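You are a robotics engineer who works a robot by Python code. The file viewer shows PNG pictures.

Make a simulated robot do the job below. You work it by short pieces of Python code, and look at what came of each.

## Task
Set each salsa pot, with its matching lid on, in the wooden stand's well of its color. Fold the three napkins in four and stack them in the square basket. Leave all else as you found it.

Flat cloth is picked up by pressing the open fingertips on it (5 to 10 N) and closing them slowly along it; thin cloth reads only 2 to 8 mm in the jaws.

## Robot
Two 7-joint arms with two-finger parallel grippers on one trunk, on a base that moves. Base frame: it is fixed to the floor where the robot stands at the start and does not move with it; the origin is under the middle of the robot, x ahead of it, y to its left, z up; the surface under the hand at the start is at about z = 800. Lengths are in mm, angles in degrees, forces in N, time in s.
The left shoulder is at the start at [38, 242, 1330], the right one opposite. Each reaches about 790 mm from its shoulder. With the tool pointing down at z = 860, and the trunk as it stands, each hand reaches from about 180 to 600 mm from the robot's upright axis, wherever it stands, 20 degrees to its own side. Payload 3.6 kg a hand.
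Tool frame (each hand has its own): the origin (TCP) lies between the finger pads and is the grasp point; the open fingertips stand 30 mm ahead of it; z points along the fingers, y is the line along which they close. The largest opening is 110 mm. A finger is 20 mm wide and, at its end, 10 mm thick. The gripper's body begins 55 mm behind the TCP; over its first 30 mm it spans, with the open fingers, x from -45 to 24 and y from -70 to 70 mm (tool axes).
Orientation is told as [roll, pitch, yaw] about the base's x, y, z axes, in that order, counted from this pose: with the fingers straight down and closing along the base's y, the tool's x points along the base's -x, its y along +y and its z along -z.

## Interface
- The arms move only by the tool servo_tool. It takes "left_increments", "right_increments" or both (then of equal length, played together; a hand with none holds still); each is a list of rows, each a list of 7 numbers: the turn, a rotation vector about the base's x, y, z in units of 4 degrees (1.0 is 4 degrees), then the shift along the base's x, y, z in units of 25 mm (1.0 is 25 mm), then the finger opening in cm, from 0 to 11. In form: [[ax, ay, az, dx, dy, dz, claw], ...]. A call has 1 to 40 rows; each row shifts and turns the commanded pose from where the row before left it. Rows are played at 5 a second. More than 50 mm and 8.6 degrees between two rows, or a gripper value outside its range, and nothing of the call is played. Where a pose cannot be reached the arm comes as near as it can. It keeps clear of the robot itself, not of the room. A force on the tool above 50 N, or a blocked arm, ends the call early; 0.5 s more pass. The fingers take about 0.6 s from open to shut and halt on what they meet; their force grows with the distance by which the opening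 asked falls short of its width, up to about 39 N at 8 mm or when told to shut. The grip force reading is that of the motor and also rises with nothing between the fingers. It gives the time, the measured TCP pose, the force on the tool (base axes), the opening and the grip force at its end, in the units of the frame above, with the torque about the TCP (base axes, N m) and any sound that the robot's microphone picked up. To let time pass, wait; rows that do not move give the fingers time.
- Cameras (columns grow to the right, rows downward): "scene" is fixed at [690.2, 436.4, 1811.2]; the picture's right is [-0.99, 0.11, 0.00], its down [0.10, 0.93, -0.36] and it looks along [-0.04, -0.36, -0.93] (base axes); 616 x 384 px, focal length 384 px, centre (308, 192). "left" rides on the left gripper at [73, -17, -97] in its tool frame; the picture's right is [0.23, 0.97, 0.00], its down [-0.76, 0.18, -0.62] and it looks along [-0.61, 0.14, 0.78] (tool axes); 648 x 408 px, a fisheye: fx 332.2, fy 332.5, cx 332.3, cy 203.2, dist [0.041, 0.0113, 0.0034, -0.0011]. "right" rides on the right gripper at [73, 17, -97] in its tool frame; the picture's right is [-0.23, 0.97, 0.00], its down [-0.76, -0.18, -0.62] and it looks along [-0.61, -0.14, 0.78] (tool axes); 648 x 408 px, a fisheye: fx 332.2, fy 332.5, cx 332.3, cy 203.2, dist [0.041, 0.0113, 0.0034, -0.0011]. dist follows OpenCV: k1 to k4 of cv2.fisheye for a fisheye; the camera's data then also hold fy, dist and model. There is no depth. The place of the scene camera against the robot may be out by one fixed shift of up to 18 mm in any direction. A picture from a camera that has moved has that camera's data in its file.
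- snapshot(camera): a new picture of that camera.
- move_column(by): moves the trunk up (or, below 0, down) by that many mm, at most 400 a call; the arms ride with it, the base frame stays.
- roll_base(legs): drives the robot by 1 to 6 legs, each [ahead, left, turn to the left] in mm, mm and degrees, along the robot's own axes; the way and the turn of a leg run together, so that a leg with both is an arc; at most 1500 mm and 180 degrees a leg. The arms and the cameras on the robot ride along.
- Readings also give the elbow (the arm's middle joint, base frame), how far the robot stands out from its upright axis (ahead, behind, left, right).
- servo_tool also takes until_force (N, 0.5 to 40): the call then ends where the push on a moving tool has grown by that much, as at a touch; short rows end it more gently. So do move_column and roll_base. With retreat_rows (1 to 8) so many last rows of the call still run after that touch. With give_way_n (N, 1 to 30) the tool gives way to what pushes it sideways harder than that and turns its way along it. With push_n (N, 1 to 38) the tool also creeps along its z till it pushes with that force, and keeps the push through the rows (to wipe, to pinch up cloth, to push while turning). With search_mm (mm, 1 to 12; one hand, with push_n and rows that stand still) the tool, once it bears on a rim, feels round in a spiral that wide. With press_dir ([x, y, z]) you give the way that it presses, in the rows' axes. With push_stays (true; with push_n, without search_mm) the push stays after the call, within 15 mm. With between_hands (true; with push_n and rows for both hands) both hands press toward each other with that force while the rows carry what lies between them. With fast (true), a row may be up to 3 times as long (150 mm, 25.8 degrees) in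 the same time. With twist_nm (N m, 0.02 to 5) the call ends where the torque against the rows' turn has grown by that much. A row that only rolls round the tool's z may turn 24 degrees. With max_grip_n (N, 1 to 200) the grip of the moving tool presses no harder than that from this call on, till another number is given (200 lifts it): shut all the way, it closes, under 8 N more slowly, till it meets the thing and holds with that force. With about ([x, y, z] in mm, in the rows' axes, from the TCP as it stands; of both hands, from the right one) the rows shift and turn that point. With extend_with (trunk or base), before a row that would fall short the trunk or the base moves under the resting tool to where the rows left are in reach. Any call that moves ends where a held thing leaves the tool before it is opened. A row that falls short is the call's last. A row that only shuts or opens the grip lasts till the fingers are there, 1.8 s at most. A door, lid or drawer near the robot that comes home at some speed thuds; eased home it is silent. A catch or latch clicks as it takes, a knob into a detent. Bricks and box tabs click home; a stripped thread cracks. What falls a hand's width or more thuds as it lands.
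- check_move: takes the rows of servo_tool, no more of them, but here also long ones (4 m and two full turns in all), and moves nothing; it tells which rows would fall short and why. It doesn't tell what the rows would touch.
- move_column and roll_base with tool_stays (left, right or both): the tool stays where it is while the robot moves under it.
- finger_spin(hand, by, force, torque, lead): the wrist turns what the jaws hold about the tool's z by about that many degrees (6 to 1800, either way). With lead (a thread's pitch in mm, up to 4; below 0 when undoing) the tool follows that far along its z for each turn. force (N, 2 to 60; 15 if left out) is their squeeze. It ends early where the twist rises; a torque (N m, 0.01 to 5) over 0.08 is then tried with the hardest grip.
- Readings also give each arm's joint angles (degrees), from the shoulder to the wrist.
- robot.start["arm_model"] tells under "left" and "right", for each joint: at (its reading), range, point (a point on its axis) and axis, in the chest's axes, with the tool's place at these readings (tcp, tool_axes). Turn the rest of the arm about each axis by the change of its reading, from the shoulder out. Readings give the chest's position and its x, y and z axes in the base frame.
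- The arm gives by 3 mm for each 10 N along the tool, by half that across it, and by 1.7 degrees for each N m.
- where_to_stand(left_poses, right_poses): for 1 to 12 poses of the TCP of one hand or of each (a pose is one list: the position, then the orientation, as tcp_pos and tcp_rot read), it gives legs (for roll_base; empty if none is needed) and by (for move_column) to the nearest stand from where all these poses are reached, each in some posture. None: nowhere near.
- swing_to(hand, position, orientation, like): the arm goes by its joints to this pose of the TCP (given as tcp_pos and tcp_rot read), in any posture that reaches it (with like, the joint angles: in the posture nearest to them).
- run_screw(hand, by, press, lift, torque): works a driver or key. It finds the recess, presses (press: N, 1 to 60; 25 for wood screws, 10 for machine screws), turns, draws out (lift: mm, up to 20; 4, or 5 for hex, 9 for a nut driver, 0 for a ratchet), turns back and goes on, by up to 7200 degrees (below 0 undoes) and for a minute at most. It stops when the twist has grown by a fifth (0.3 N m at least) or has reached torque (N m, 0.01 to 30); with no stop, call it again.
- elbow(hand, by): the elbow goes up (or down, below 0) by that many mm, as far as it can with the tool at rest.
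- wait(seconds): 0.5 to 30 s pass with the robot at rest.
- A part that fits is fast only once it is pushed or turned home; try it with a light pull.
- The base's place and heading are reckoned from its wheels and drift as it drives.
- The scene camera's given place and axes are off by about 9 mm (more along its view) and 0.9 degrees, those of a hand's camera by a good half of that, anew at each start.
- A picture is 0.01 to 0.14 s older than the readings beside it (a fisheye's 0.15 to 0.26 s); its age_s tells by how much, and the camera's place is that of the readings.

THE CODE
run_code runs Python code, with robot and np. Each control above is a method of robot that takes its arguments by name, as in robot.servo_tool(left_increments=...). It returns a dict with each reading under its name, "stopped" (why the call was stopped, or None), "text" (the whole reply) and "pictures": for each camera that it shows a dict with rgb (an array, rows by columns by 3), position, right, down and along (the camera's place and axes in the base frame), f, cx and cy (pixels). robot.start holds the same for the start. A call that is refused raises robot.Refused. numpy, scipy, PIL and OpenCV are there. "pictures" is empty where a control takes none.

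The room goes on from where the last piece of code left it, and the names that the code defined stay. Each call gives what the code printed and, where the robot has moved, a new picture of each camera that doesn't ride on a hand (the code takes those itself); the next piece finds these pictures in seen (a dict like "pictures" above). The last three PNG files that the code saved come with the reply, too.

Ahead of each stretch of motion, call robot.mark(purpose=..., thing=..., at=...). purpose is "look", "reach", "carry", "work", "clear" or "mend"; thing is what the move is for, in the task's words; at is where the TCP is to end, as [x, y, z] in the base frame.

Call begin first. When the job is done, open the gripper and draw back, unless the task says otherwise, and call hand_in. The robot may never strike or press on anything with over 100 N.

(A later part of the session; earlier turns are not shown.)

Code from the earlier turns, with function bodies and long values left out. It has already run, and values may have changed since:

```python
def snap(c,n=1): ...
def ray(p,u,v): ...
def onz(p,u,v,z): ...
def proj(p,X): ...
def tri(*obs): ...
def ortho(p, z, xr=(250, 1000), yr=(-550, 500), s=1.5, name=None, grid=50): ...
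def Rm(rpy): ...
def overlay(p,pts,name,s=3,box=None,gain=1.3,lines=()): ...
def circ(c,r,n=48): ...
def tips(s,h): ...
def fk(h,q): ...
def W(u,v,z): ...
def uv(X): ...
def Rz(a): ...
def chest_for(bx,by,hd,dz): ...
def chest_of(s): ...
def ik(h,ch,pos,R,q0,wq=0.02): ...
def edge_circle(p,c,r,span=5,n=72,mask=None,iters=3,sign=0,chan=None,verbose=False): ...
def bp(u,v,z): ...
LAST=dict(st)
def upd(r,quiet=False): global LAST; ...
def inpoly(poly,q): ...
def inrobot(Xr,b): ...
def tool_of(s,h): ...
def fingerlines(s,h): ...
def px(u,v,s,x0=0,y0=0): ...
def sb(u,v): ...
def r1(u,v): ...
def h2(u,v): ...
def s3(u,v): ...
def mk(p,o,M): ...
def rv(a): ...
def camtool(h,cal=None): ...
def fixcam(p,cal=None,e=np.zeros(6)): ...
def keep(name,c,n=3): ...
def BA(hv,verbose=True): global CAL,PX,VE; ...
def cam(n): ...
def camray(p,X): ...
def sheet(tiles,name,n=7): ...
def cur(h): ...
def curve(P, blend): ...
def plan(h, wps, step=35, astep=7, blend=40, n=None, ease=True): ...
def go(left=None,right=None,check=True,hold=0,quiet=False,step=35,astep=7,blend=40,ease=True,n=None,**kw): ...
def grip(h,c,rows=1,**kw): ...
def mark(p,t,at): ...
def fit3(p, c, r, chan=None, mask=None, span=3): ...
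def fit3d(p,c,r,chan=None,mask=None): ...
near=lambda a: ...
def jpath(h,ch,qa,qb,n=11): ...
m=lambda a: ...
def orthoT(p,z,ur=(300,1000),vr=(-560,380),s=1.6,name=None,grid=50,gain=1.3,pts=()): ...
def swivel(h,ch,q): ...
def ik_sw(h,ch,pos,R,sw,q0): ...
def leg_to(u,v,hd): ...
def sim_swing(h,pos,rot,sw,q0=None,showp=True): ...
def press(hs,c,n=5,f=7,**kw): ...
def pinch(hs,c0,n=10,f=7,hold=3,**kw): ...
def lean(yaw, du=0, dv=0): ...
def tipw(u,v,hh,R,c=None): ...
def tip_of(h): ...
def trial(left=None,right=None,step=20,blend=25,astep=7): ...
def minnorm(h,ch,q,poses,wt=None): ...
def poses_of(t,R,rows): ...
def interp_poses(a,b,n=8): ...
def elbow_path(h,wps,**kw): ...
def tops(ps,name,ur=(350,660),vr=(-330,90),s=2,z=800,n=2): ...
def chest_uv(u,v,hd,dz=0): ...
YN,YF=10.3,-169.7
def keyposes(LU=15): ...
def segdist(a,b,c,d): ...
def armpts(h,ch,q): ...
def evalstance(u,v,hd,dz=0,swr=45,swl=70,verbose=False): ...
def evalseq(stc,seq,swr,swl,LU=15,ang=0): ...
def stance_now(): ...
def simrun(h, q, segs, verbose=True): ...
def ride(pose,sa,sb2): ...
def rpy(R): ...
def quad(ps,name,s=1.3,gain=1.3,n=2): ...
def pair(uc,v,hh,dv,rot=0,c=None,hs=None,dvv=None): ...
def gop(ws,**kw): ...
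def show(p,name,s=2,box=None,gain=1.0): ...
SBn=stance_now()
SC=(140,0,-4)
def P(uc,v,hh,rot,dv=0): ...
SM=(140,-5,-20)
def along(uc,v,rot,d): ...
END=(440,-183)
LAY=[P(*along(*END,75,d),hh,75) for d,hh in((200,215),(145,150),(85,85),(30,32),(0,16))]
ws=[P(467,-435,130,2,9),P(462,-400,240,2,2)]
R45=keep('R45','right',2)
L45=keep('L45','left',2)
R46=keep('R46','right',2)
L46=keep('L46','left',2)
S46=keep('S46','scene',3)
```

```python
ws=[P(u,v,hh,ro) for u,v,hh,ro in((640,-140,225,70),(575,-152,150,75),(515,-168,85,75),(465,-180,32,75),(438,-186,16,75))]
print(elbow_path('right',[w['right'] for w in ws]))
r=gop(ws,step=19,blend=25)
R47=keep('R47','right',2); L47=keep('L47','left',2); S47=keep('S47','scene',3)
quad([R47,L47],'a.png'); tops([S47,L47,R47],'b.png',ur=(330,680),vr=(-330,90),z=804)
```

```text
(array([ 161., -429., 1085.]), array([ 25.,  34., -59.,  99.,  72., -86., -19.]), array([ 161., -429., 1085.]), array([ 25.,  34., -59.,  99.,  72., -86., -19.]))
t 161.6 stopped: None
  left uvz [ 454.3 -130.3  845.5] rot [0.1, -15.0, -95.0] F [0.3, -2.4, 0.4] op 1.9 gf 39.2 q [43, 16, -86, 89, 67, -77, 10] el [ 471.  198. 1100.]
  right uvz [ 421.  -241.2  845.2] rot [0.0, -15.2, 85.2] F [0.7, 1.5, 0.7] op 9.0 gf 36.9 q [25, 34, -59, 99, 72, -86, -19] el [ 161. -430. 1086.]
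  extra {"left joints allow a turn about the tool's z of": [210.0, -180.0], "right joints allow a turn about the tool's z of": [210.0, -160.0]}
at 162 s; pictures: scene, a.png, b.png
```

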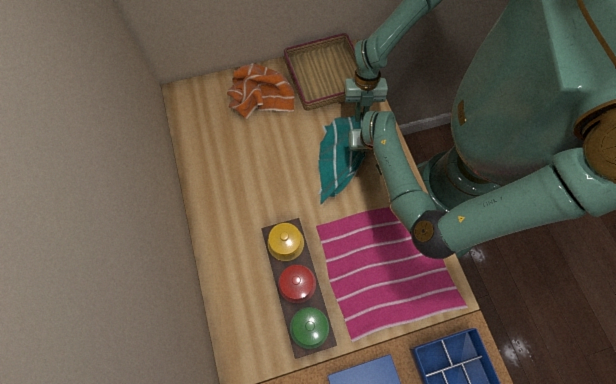

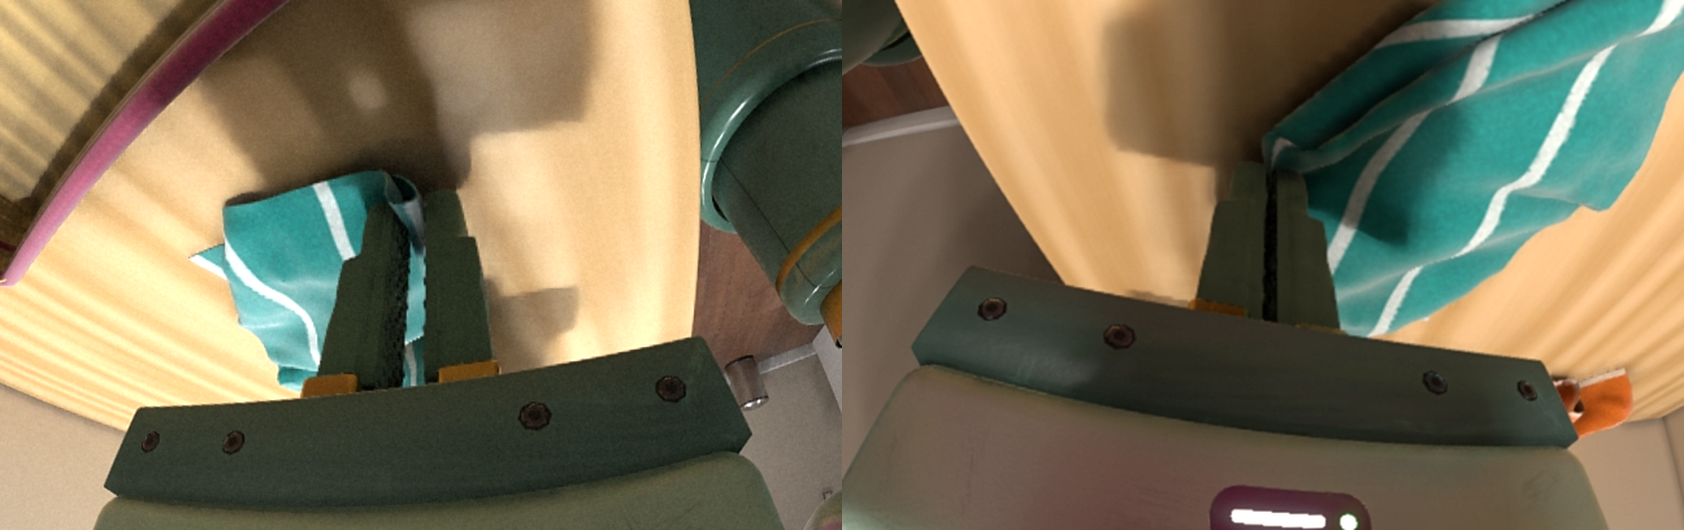

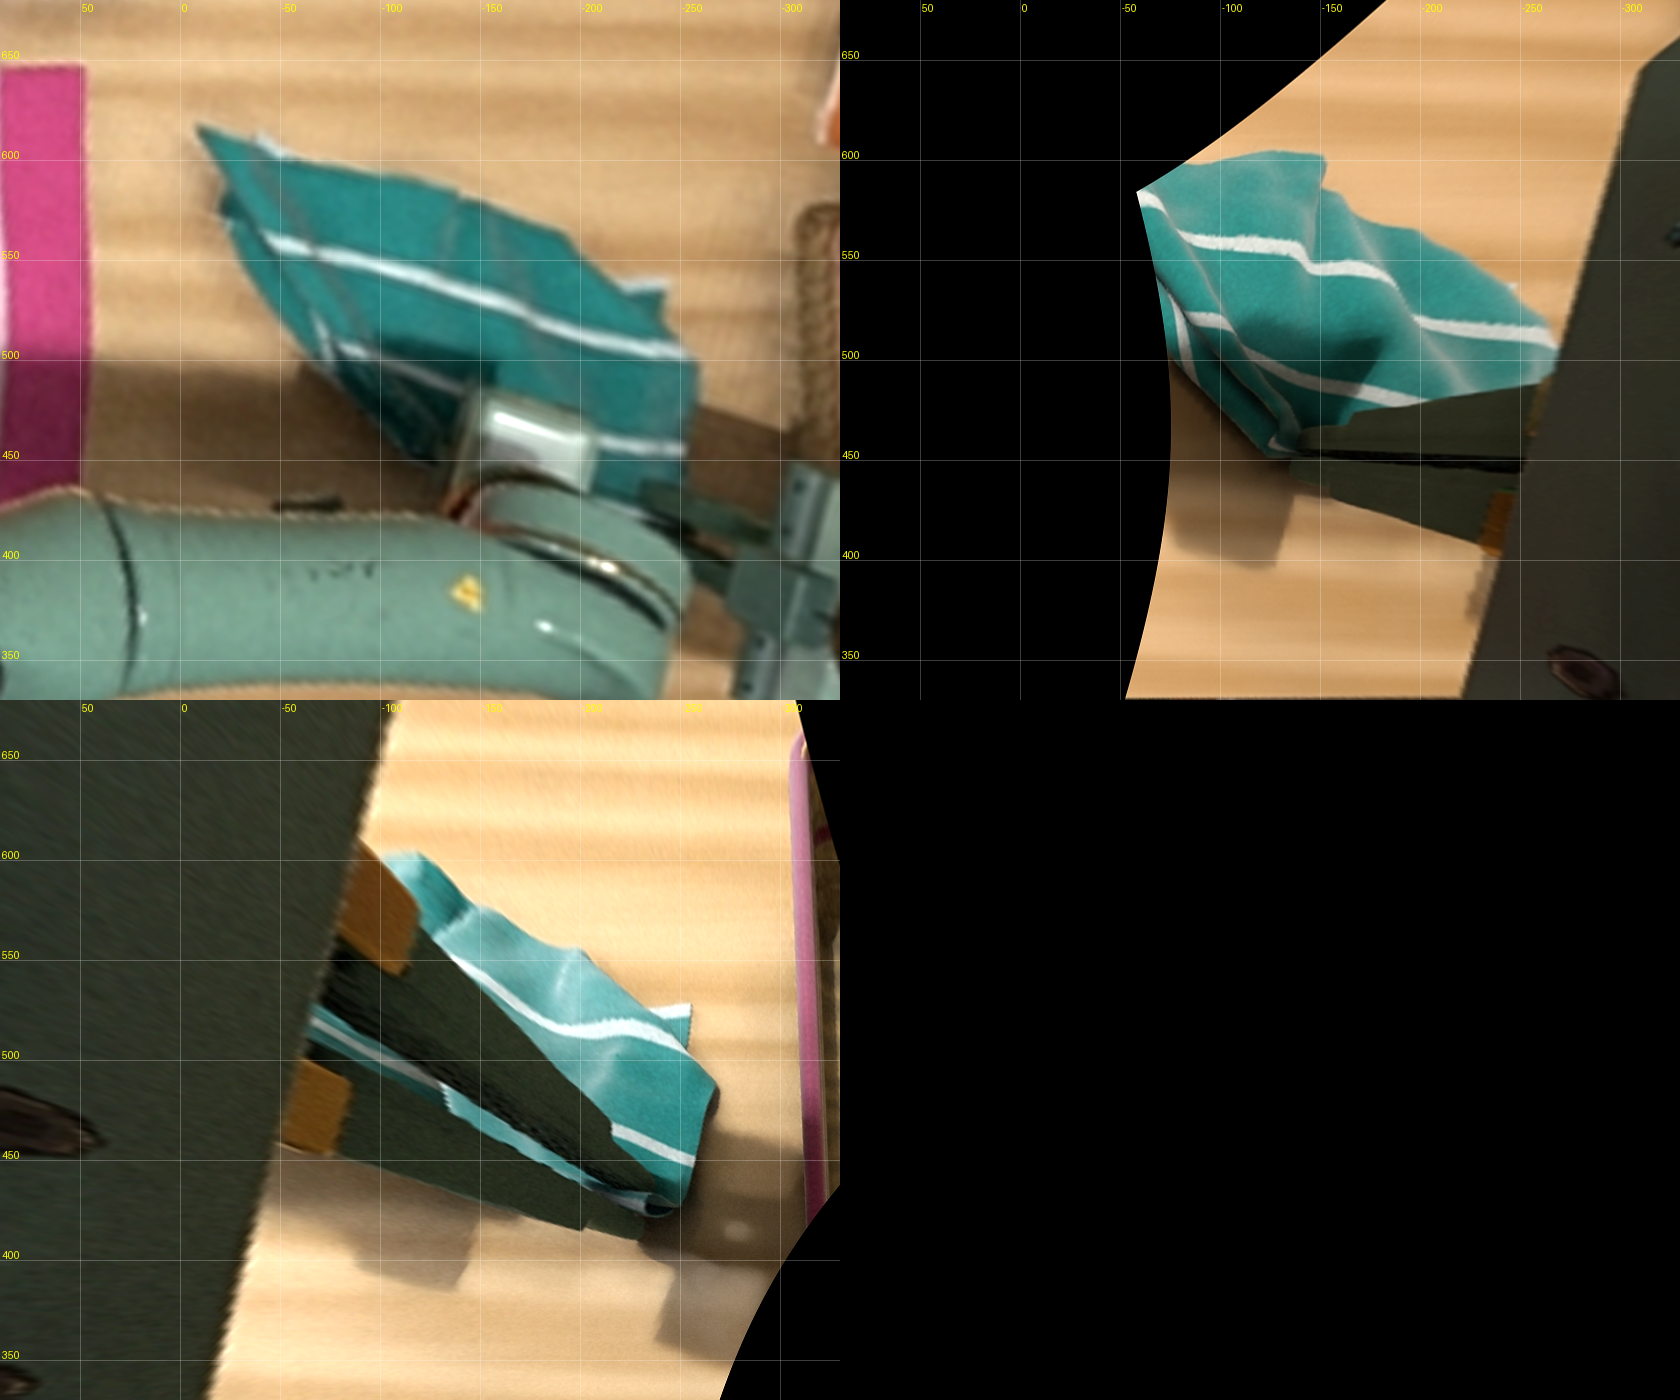

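```python
mark('mend','teal napkin',W(560,-190,900))
r=grip(['left','right'],3.6,rows=2)
tl,tr=tip_of('left'),tip_of('right')
wl=[tipw(tl[0],tl[1],55,cur('left')[1],3.6),tipw(595,-25,110,lean(-95,0),3.6)]
wr=[tipw(tr[0],tr[1],55,cur('right')[1],3.6),tipw(555,-200,110,lean(85,0),3.6)]
print(elbow_path('right',wr))
r=go(left=wl,right=wr,step=30,blend=25)
R48=keep('R48','right',3); L48=keep('L48','left',3); S48=keep('S48','scene',3)
show(R48,'a.png',gain=1.2); show(L48,'b.png',gain=1.3); tops([S48,L48,R48],'c.png',ur=(380,680),vr=(-300,50),z=804,s=2.4)
```

```text
t 162.3 stopped: None
  left uvz [ 454.5 -130.5  845.2] rot [0.1, -14.9, -94.4] F [0.3, -0.1, 0.1] op 35.8 gf 0.0 q [43, 16, -86, 89, 67, -77, 11] el [ 470.  198. 1100.]
  right uvz [ 420.3 -242.   845.4] rot [0.0, -15.2, 85.2] F [0.5, -0.6, 0.3] op 35.8 gf 0.0 q [25, 34, -59, 99, 72, -86, -19] el [ 160. -429. 1086.]
  extra {'left_mean force': [0.43, -0.52, 0.04], 'right_mean force': [0.45, 0.03, 0.34], "left joints allow a turn about the tool's z of": [210.0, -180.0], "right joints allow a turn about the tool's z of": [210.0, -160.0]}
(array([ 163., -435., 1090.]), array([ 26.,  35., -59., 102.,  74., -88., -17.]), array([ 312., -358., 1131.]), array([  50.,   11.,  -65.,   79.,   84., -115.,    1.]))
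t 164.7 stopped: None
  left uvz [595.9 -24.5 940. ] rot [-0.3, -0.3, -95.0] F [0.2, 0.2, 0.1] op 35.8 gf 0.1 q [60, 30, -82, 93, 92, -99, 7] el [ 533.  254. 1183.]
  right uvz [ 555.6 -199.3  939.9] rot [0.1, 0.2, 85.3] F [-0.1, 0.0, 0.2] op 35.8 gf 0.0 q [51, 11, -66, 79, 85, -114, 0] el [ 314. -358. 1134.]
  extra {"left joints allow a turn about the tool's z of": [180.0, -160.0], "right joints allow a turn about the tool's z of": [170.0, -170.0]}
at 165 s; pictures: scene, a.png, b.png, c.png
```

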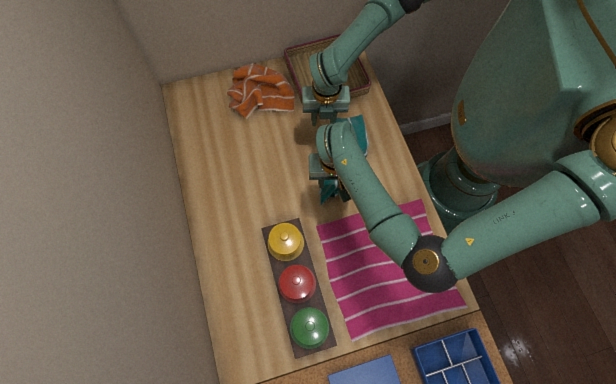

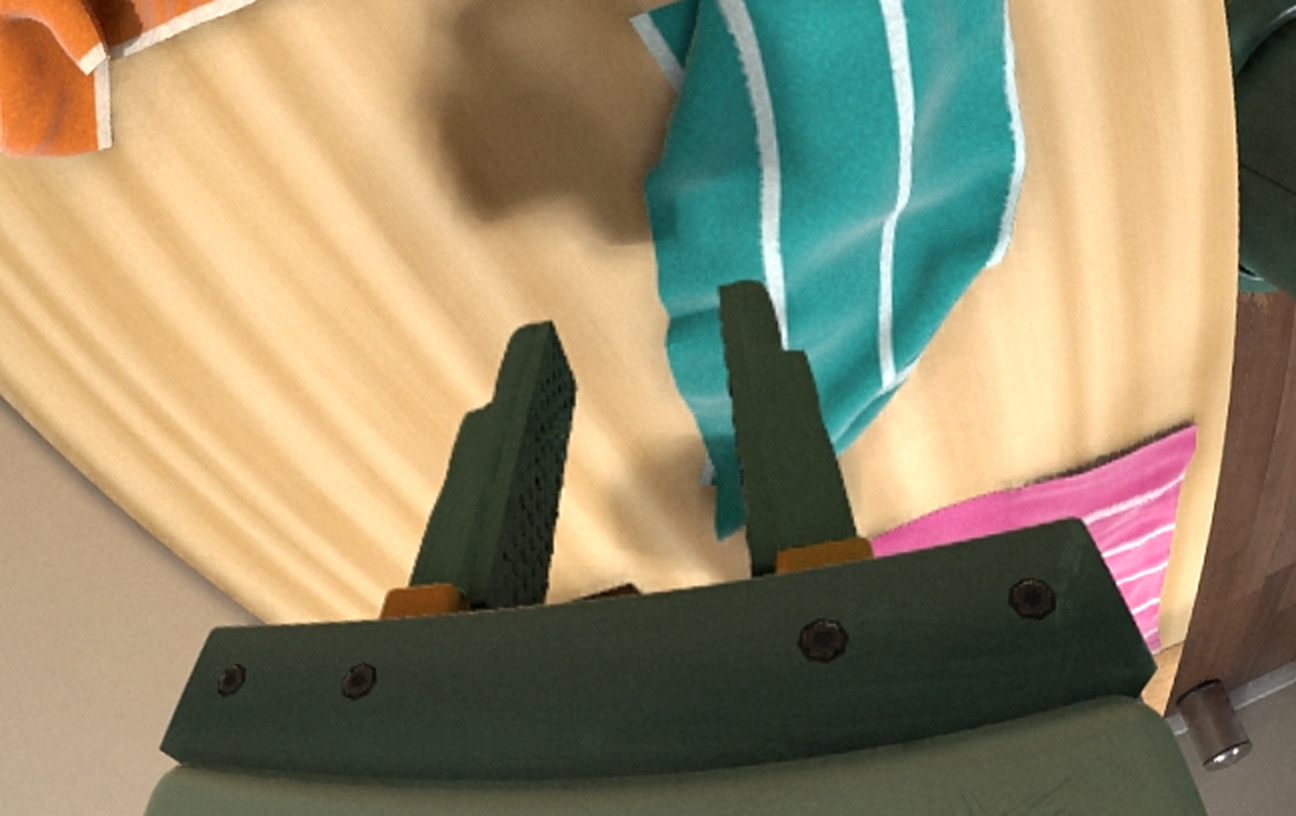

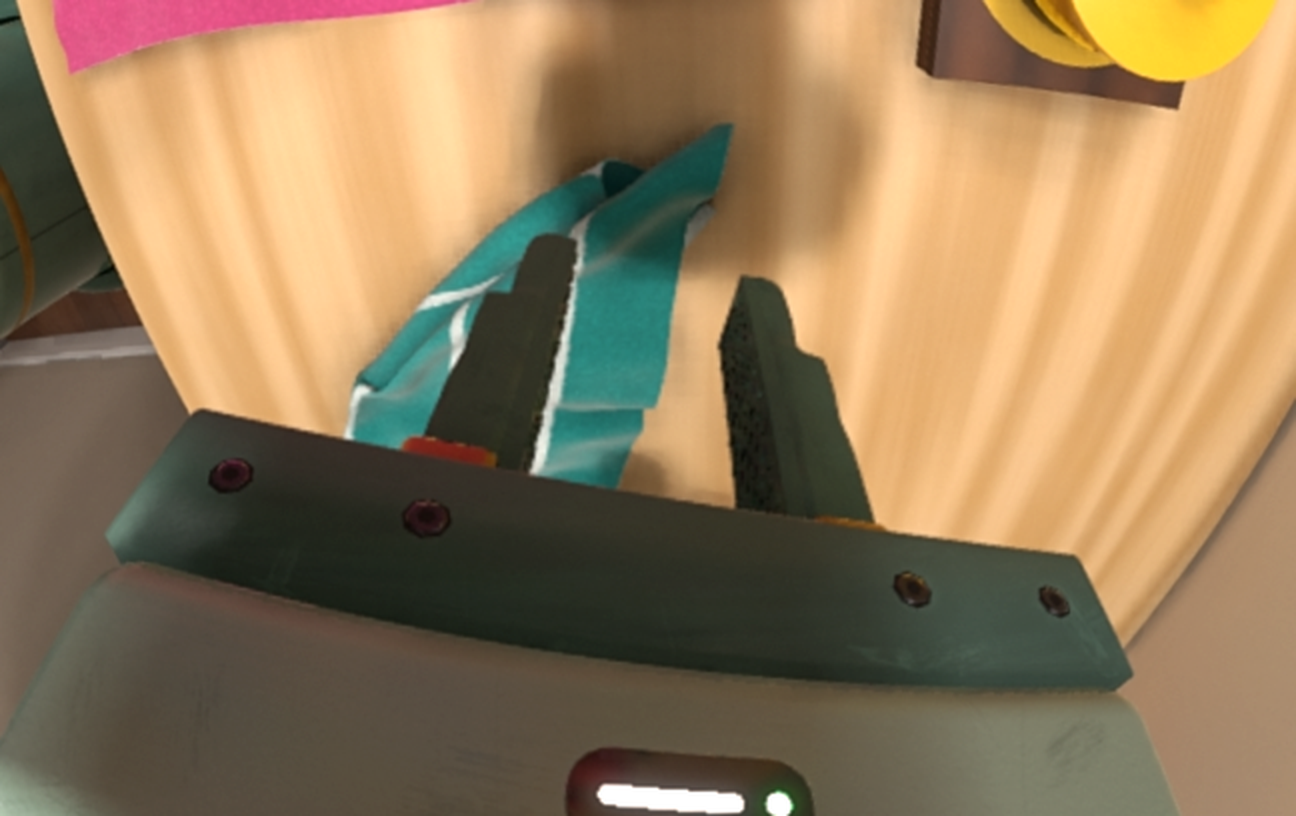

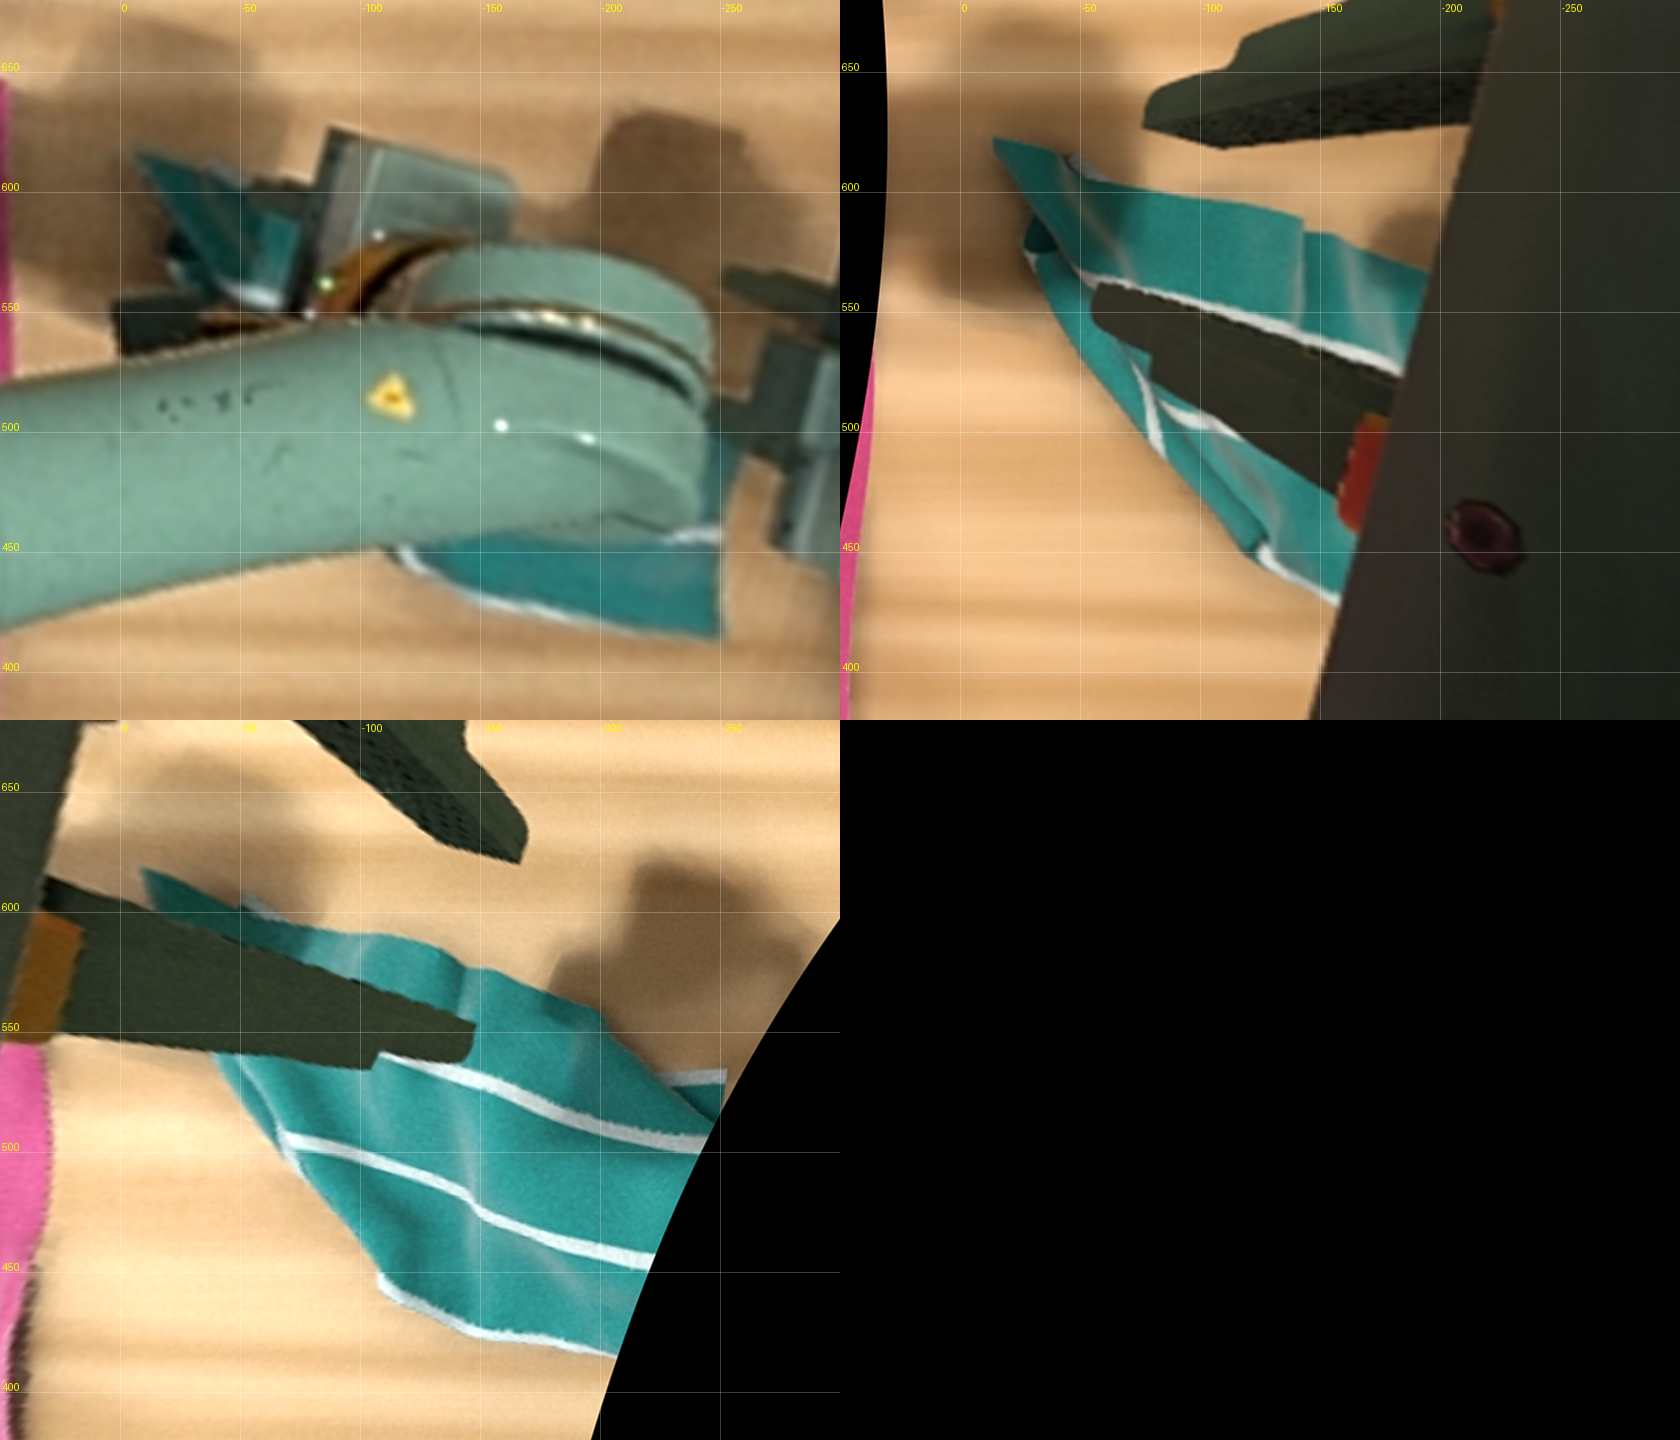

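```python
RL,RR=lean(-95,0),lean(85,0)
mark('mend','teal napkin',W(546,-197,831))
r=go(left=[tipw(604,-25,40,RL,4.2),tipw(604,-25,9,RL,4.2)],right=[tipw(546,-196,40,RR,4.2),tipw(546,-196,10,RR,4.2)],step=28)
r=press(['left','right'],4.2,n=6,f=6)
R49=keep('R49','right',1); L49=keep('L49','left',1)
r=pinch(['left','right'],4.2,n=8,f=6,hold=2)
R50=keep('R50','right',1); L50=keep('L50','left',1)
quad([R49,L49,R50,L50],'a.png',gain=1.5)
```

```text
t 166.2 stopped: None
  left uvz [603.4 -24.3 838.7] rot [0.3, 0.3, -95.0] F [0.4, -0.2, 0.0] op 42.9 gf 0.0 q [51, 23, -83, 74, 79, -84, -6] el [ 506.  225. 1138.]
  right uvz [ 545.7 -195.7  839.9] rot [-0.3, 0.2, 84.9] F [0.2, -0.1, 0.3] op 41.9 gf 0.0 q [44, 7, -68, 64, 70, -95, -14] el [ 299. -329. 1105.]
  extra {"left joints allow a turn about the tool's z of": [160.0, -180.0], "right joints allow a turn about the tool's z of": [200.0, -160.0]}
t 167.7 stopped: None
  left uvz [603.4 -25.3 832.3] rot [0.0, 0.1, -95.1] F [0.4, 0.7, 6.6] op 42.9 gf 0.1 q [51, 22, -83, 72, 79, -83, -8] el [ 504.  221. 1135.]
  right uvz [ 545.3 -195.6  830.9] rot [-0.2, 0.2, 85.0] F [0.2, -1.1, 8.4] op 41.9 gf 0.4 q [44, 6, -68, 61, 68, -93, -16] el [ 300. -323. 1104.]
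  extra {'left_mean force': [0.2, 0.06, 2.63], 'right_mean force': [0.3, -0.28, 1.87], "left joints allow a turn about the tool's z of": [160.0, -180.0], "right joints allow a turn about the tool's z of": [200.0, -160.0]}
[('left', [-0.05, 0.21, -0.02]), ('right', [0.01, 0.28, 0.03])]
t 171.7 stopped: None
  left uvz [603.  -25.2 832.5] rot [-0.1, 0.0, -95.1] F [-0.4, 0.3, 6.6] op 8.6 gf 39.5 q [51, 22, -83, 72, 79, -84, -8] el [ 504.  223. 1135.]
  right uvz [ 546.  -195.8  830.9] rot [-0.3, 0.0, 84.8] F [0.2, 0.5, 5.5] op 1.9 gf 38.8 q [44, 6, -68, 61, 68, -92, -15] el [ 299. -324. 1104.]
  extra {'left_mean force': [-0.68, 0.13, 6.11], 'right_mean force': [-0.39, 0.16, 5.81], "left joints allow a turn about the tool's z of": [160.0, -180.0], "right joints allow a turn about the tool's z of": [200.0, -160.0]}
at 172 s; pictures: scene, a.png
```

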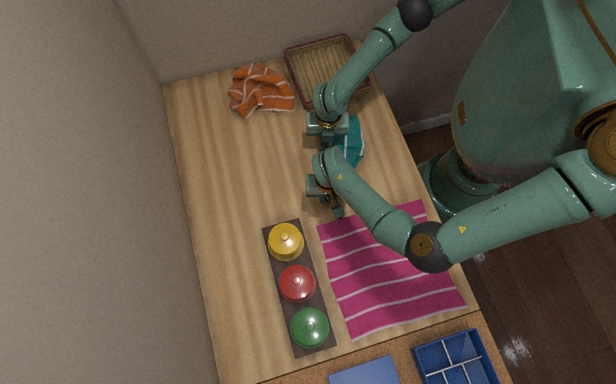

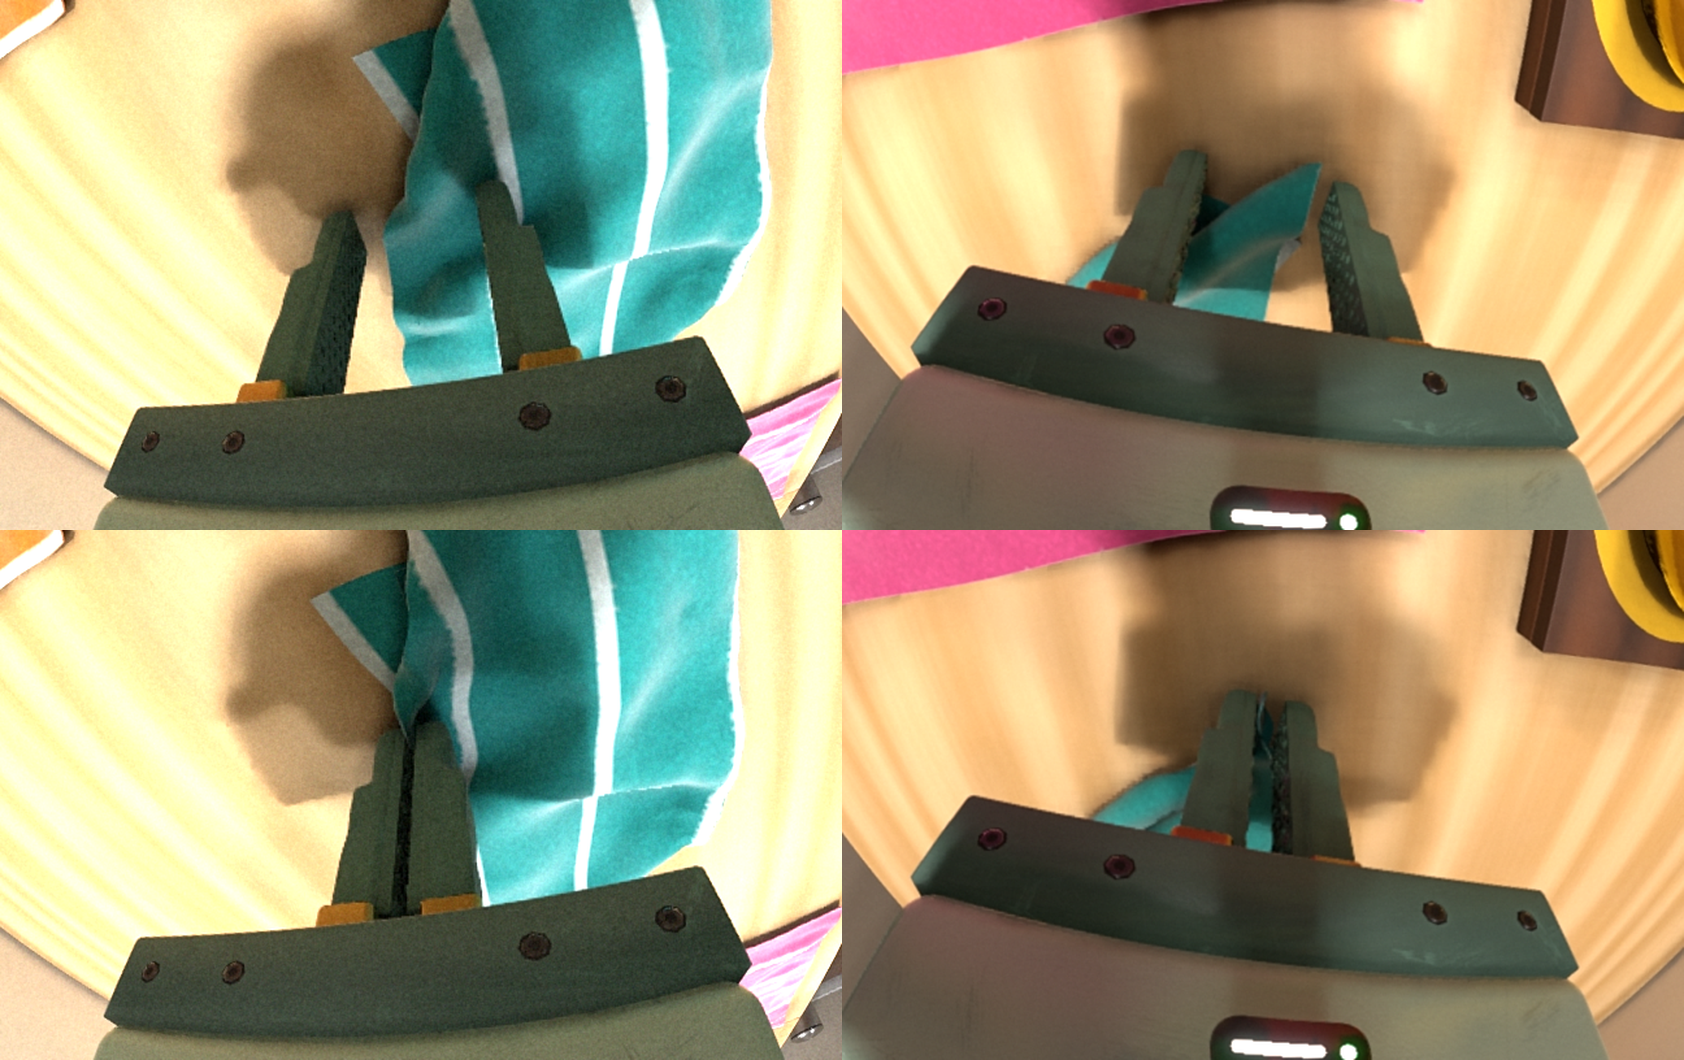

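```python
def pairG(uc,v,hh,phi,half,LU=0,ld=0,c=None):
    # two hands back to back; phi = direction right->left in the table frame; ld = lean toward the side phi-90 (away), LU = lean apart
    out={}
    for h,sg,Y in(('right',-1,YN),('left',1,YF)):
        o=Rz(phi)@np.array([sg*half,0,0]); out[h]=tipw(uc+o[0],v+o[1],hh,Rz(phi)@lean(Y,sg*LU,-ld),c)
    return out
ws=[pairG(575,-112,150,74,90),pairG(600,-120,260,80,91,3,-8),pairG(660,-125,345,86,91,5,-18)]
print(elbow_path('right',[w['right'] for w in ws]),elbow_path('left',[w['left'] for w in ws]))
print(trial([w['left'] for w in ws],[w['right'] for w in ws]))
mark('mend','teal napkin',ws[-1]['right'][0])
r=gop(ws,step=18,blend=40,hold=2)
R51=keep('R51','right',1); L51=keep('L51','left',1); S51=keep('S51','scene',1)
quad([R51,L51],'a.png'); show(S51,'b.png',s=4,box=(180,0,460,270),gain=1.5)
```

```text
(array([ 339., -389., 1191.]), array([  63.,   15.,  -60.,   91.,  101., -128.,    9.]), array([ 366., -375., 1231.]), array([  71.,   10.,  -52.,   84.,   97., -126.,   -5.])) (array([ 508.,  229., 1142.]), array([ 52.,  24., -82.,  76.,  81., -86.,  -6.]), array([ 566.,  272., 1304.]), array([  85.,   36.,  -77.,  107.,  107., -114.,   31.]))
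(20, 'every row is in reach')
t 177.3 stopped: None
  left uvz [ 657.2  -30.7 1172.1] rot [18.2, -4.5, -84.6] F [0.1, -0.1, -0.2] op 8.3 gf 39.0 q [86, 36, -78, 107, 107, -114, 31] el [ 567.  273. 1308.]
  right uvz [ 643.5 -217.7 1170.5] rot [-17.9, -4.9, 96.9] F [0.6, -0.1, 0.1] op 1.9 gf 38.5 q [71, 11, -54, 84, 98, -124, -5] el [ 366. -380. 1234.]
  extra {'left_mean force': [0.33, -0.08, -0.15], 'right_mean force': [0.67, -0.11, 0.22], "left joints allow a turn about the tool's z of": [210.0, -150.0], "right joints allow a turn about the tool's z of": [180.0, -160.0]}
at 178 s; pictures: scene, a.png, b.png
```

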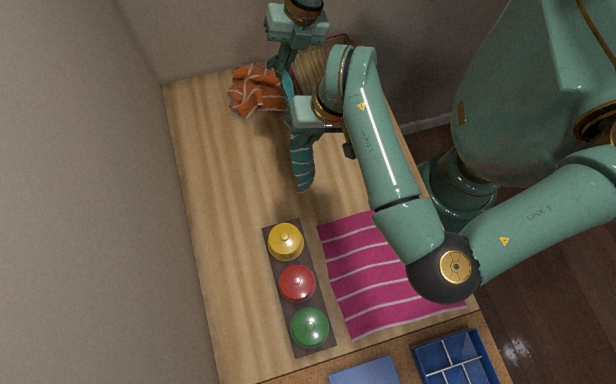

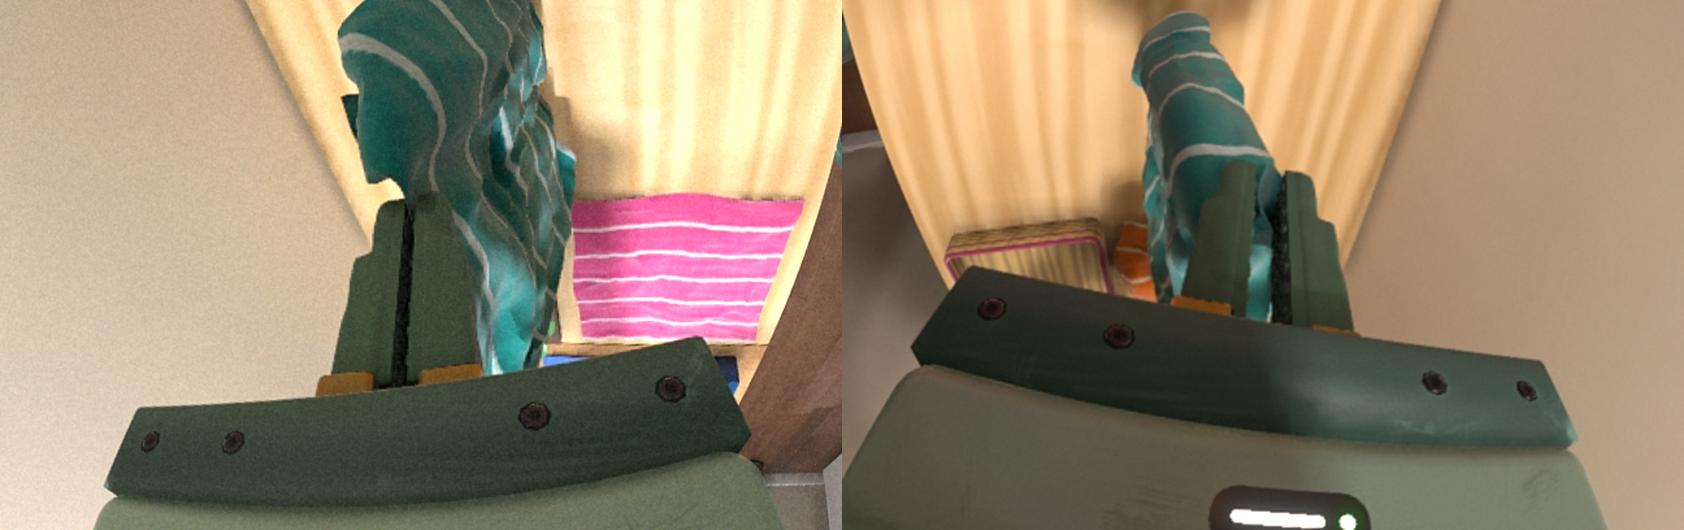

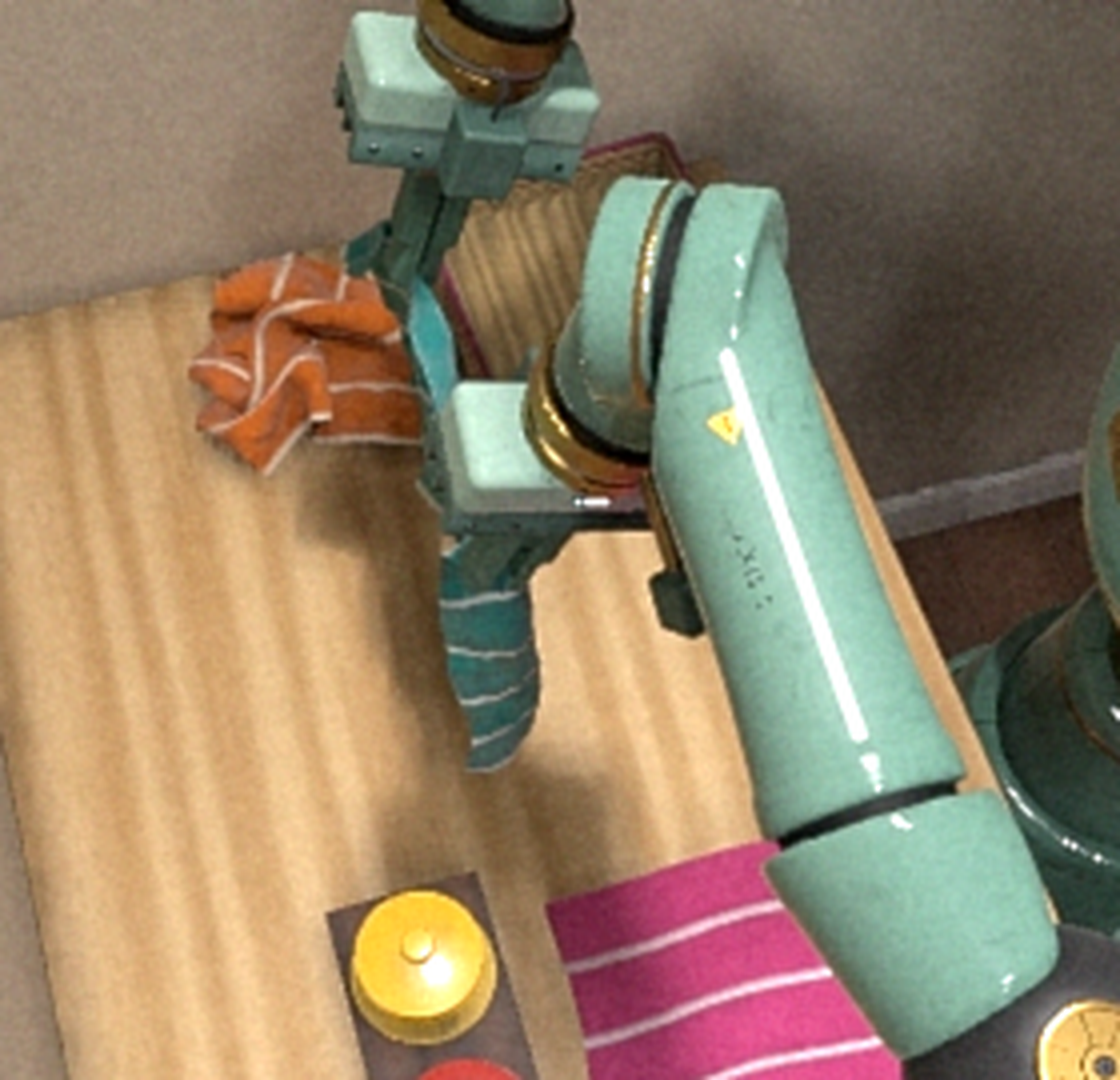

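```python
ws=[pairG(u,v,hh,90,92,LU,ld) for u,v,hh,LU,ld in((690,-128,330,5,-22),(640,-128,280,5,-16),(540,-128,180,3,-8),(440,-128,75,0,0),(385,-128,18,0,0))]
print(elbow_path('right',[w['right'] for w in ws]))
print(trial([w['left'] for w in ws],[w['right'] for w in ws]))
mark('mend','teal napkin',ws[-1]['right'][0])
r=gop(ws,step=22,blend=25)
R52=keep('R52','right',2); L52=keep('L52','left',2); S52=keep('S52','scene',3)
quad([R52,L52],'a.png'); tops([S52,L52,R52],'b.png',ur=(330,720),vr=(-330,90),z=803)
```

```text
(array([ 174., -414., 1078.]), array([  27.,   30.,  -68.,  105.,   67., -105.,  -11.]), array([ 174., -414., 1078.]), array([  27.,   30.,  -68.,  105.,   67., -105.,  -11.]))
(24, 'every row is in reach')
t 182.8 stopped: None
  left uvz [385.  -35.9 848. ] rot [0.2, -0.2, -79.7] F [0.7, 0.1, 0.1] op 8.3 gf 38.9 q [46, 22, -100, 108, 68, -96, 53] el [ 480.  229. 1109.]
  right uvz [ 384.9 -220.   848.3] rot [-0.3, -0.1, 100.5] F [0.3, 0.0, 0.1] op 1.9 gf 39.6 q [27, 30, -68, 106, 66, -105, -11] el [ 173. -414. 1078.]
  extra {"left joints allow a turn about the tool's z of": [240.0, -160.0], "right joints allow a turn about the tool's z of": [220.0, -170.0]}
at 183 s; pictures: scene, a.png, b.png
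```

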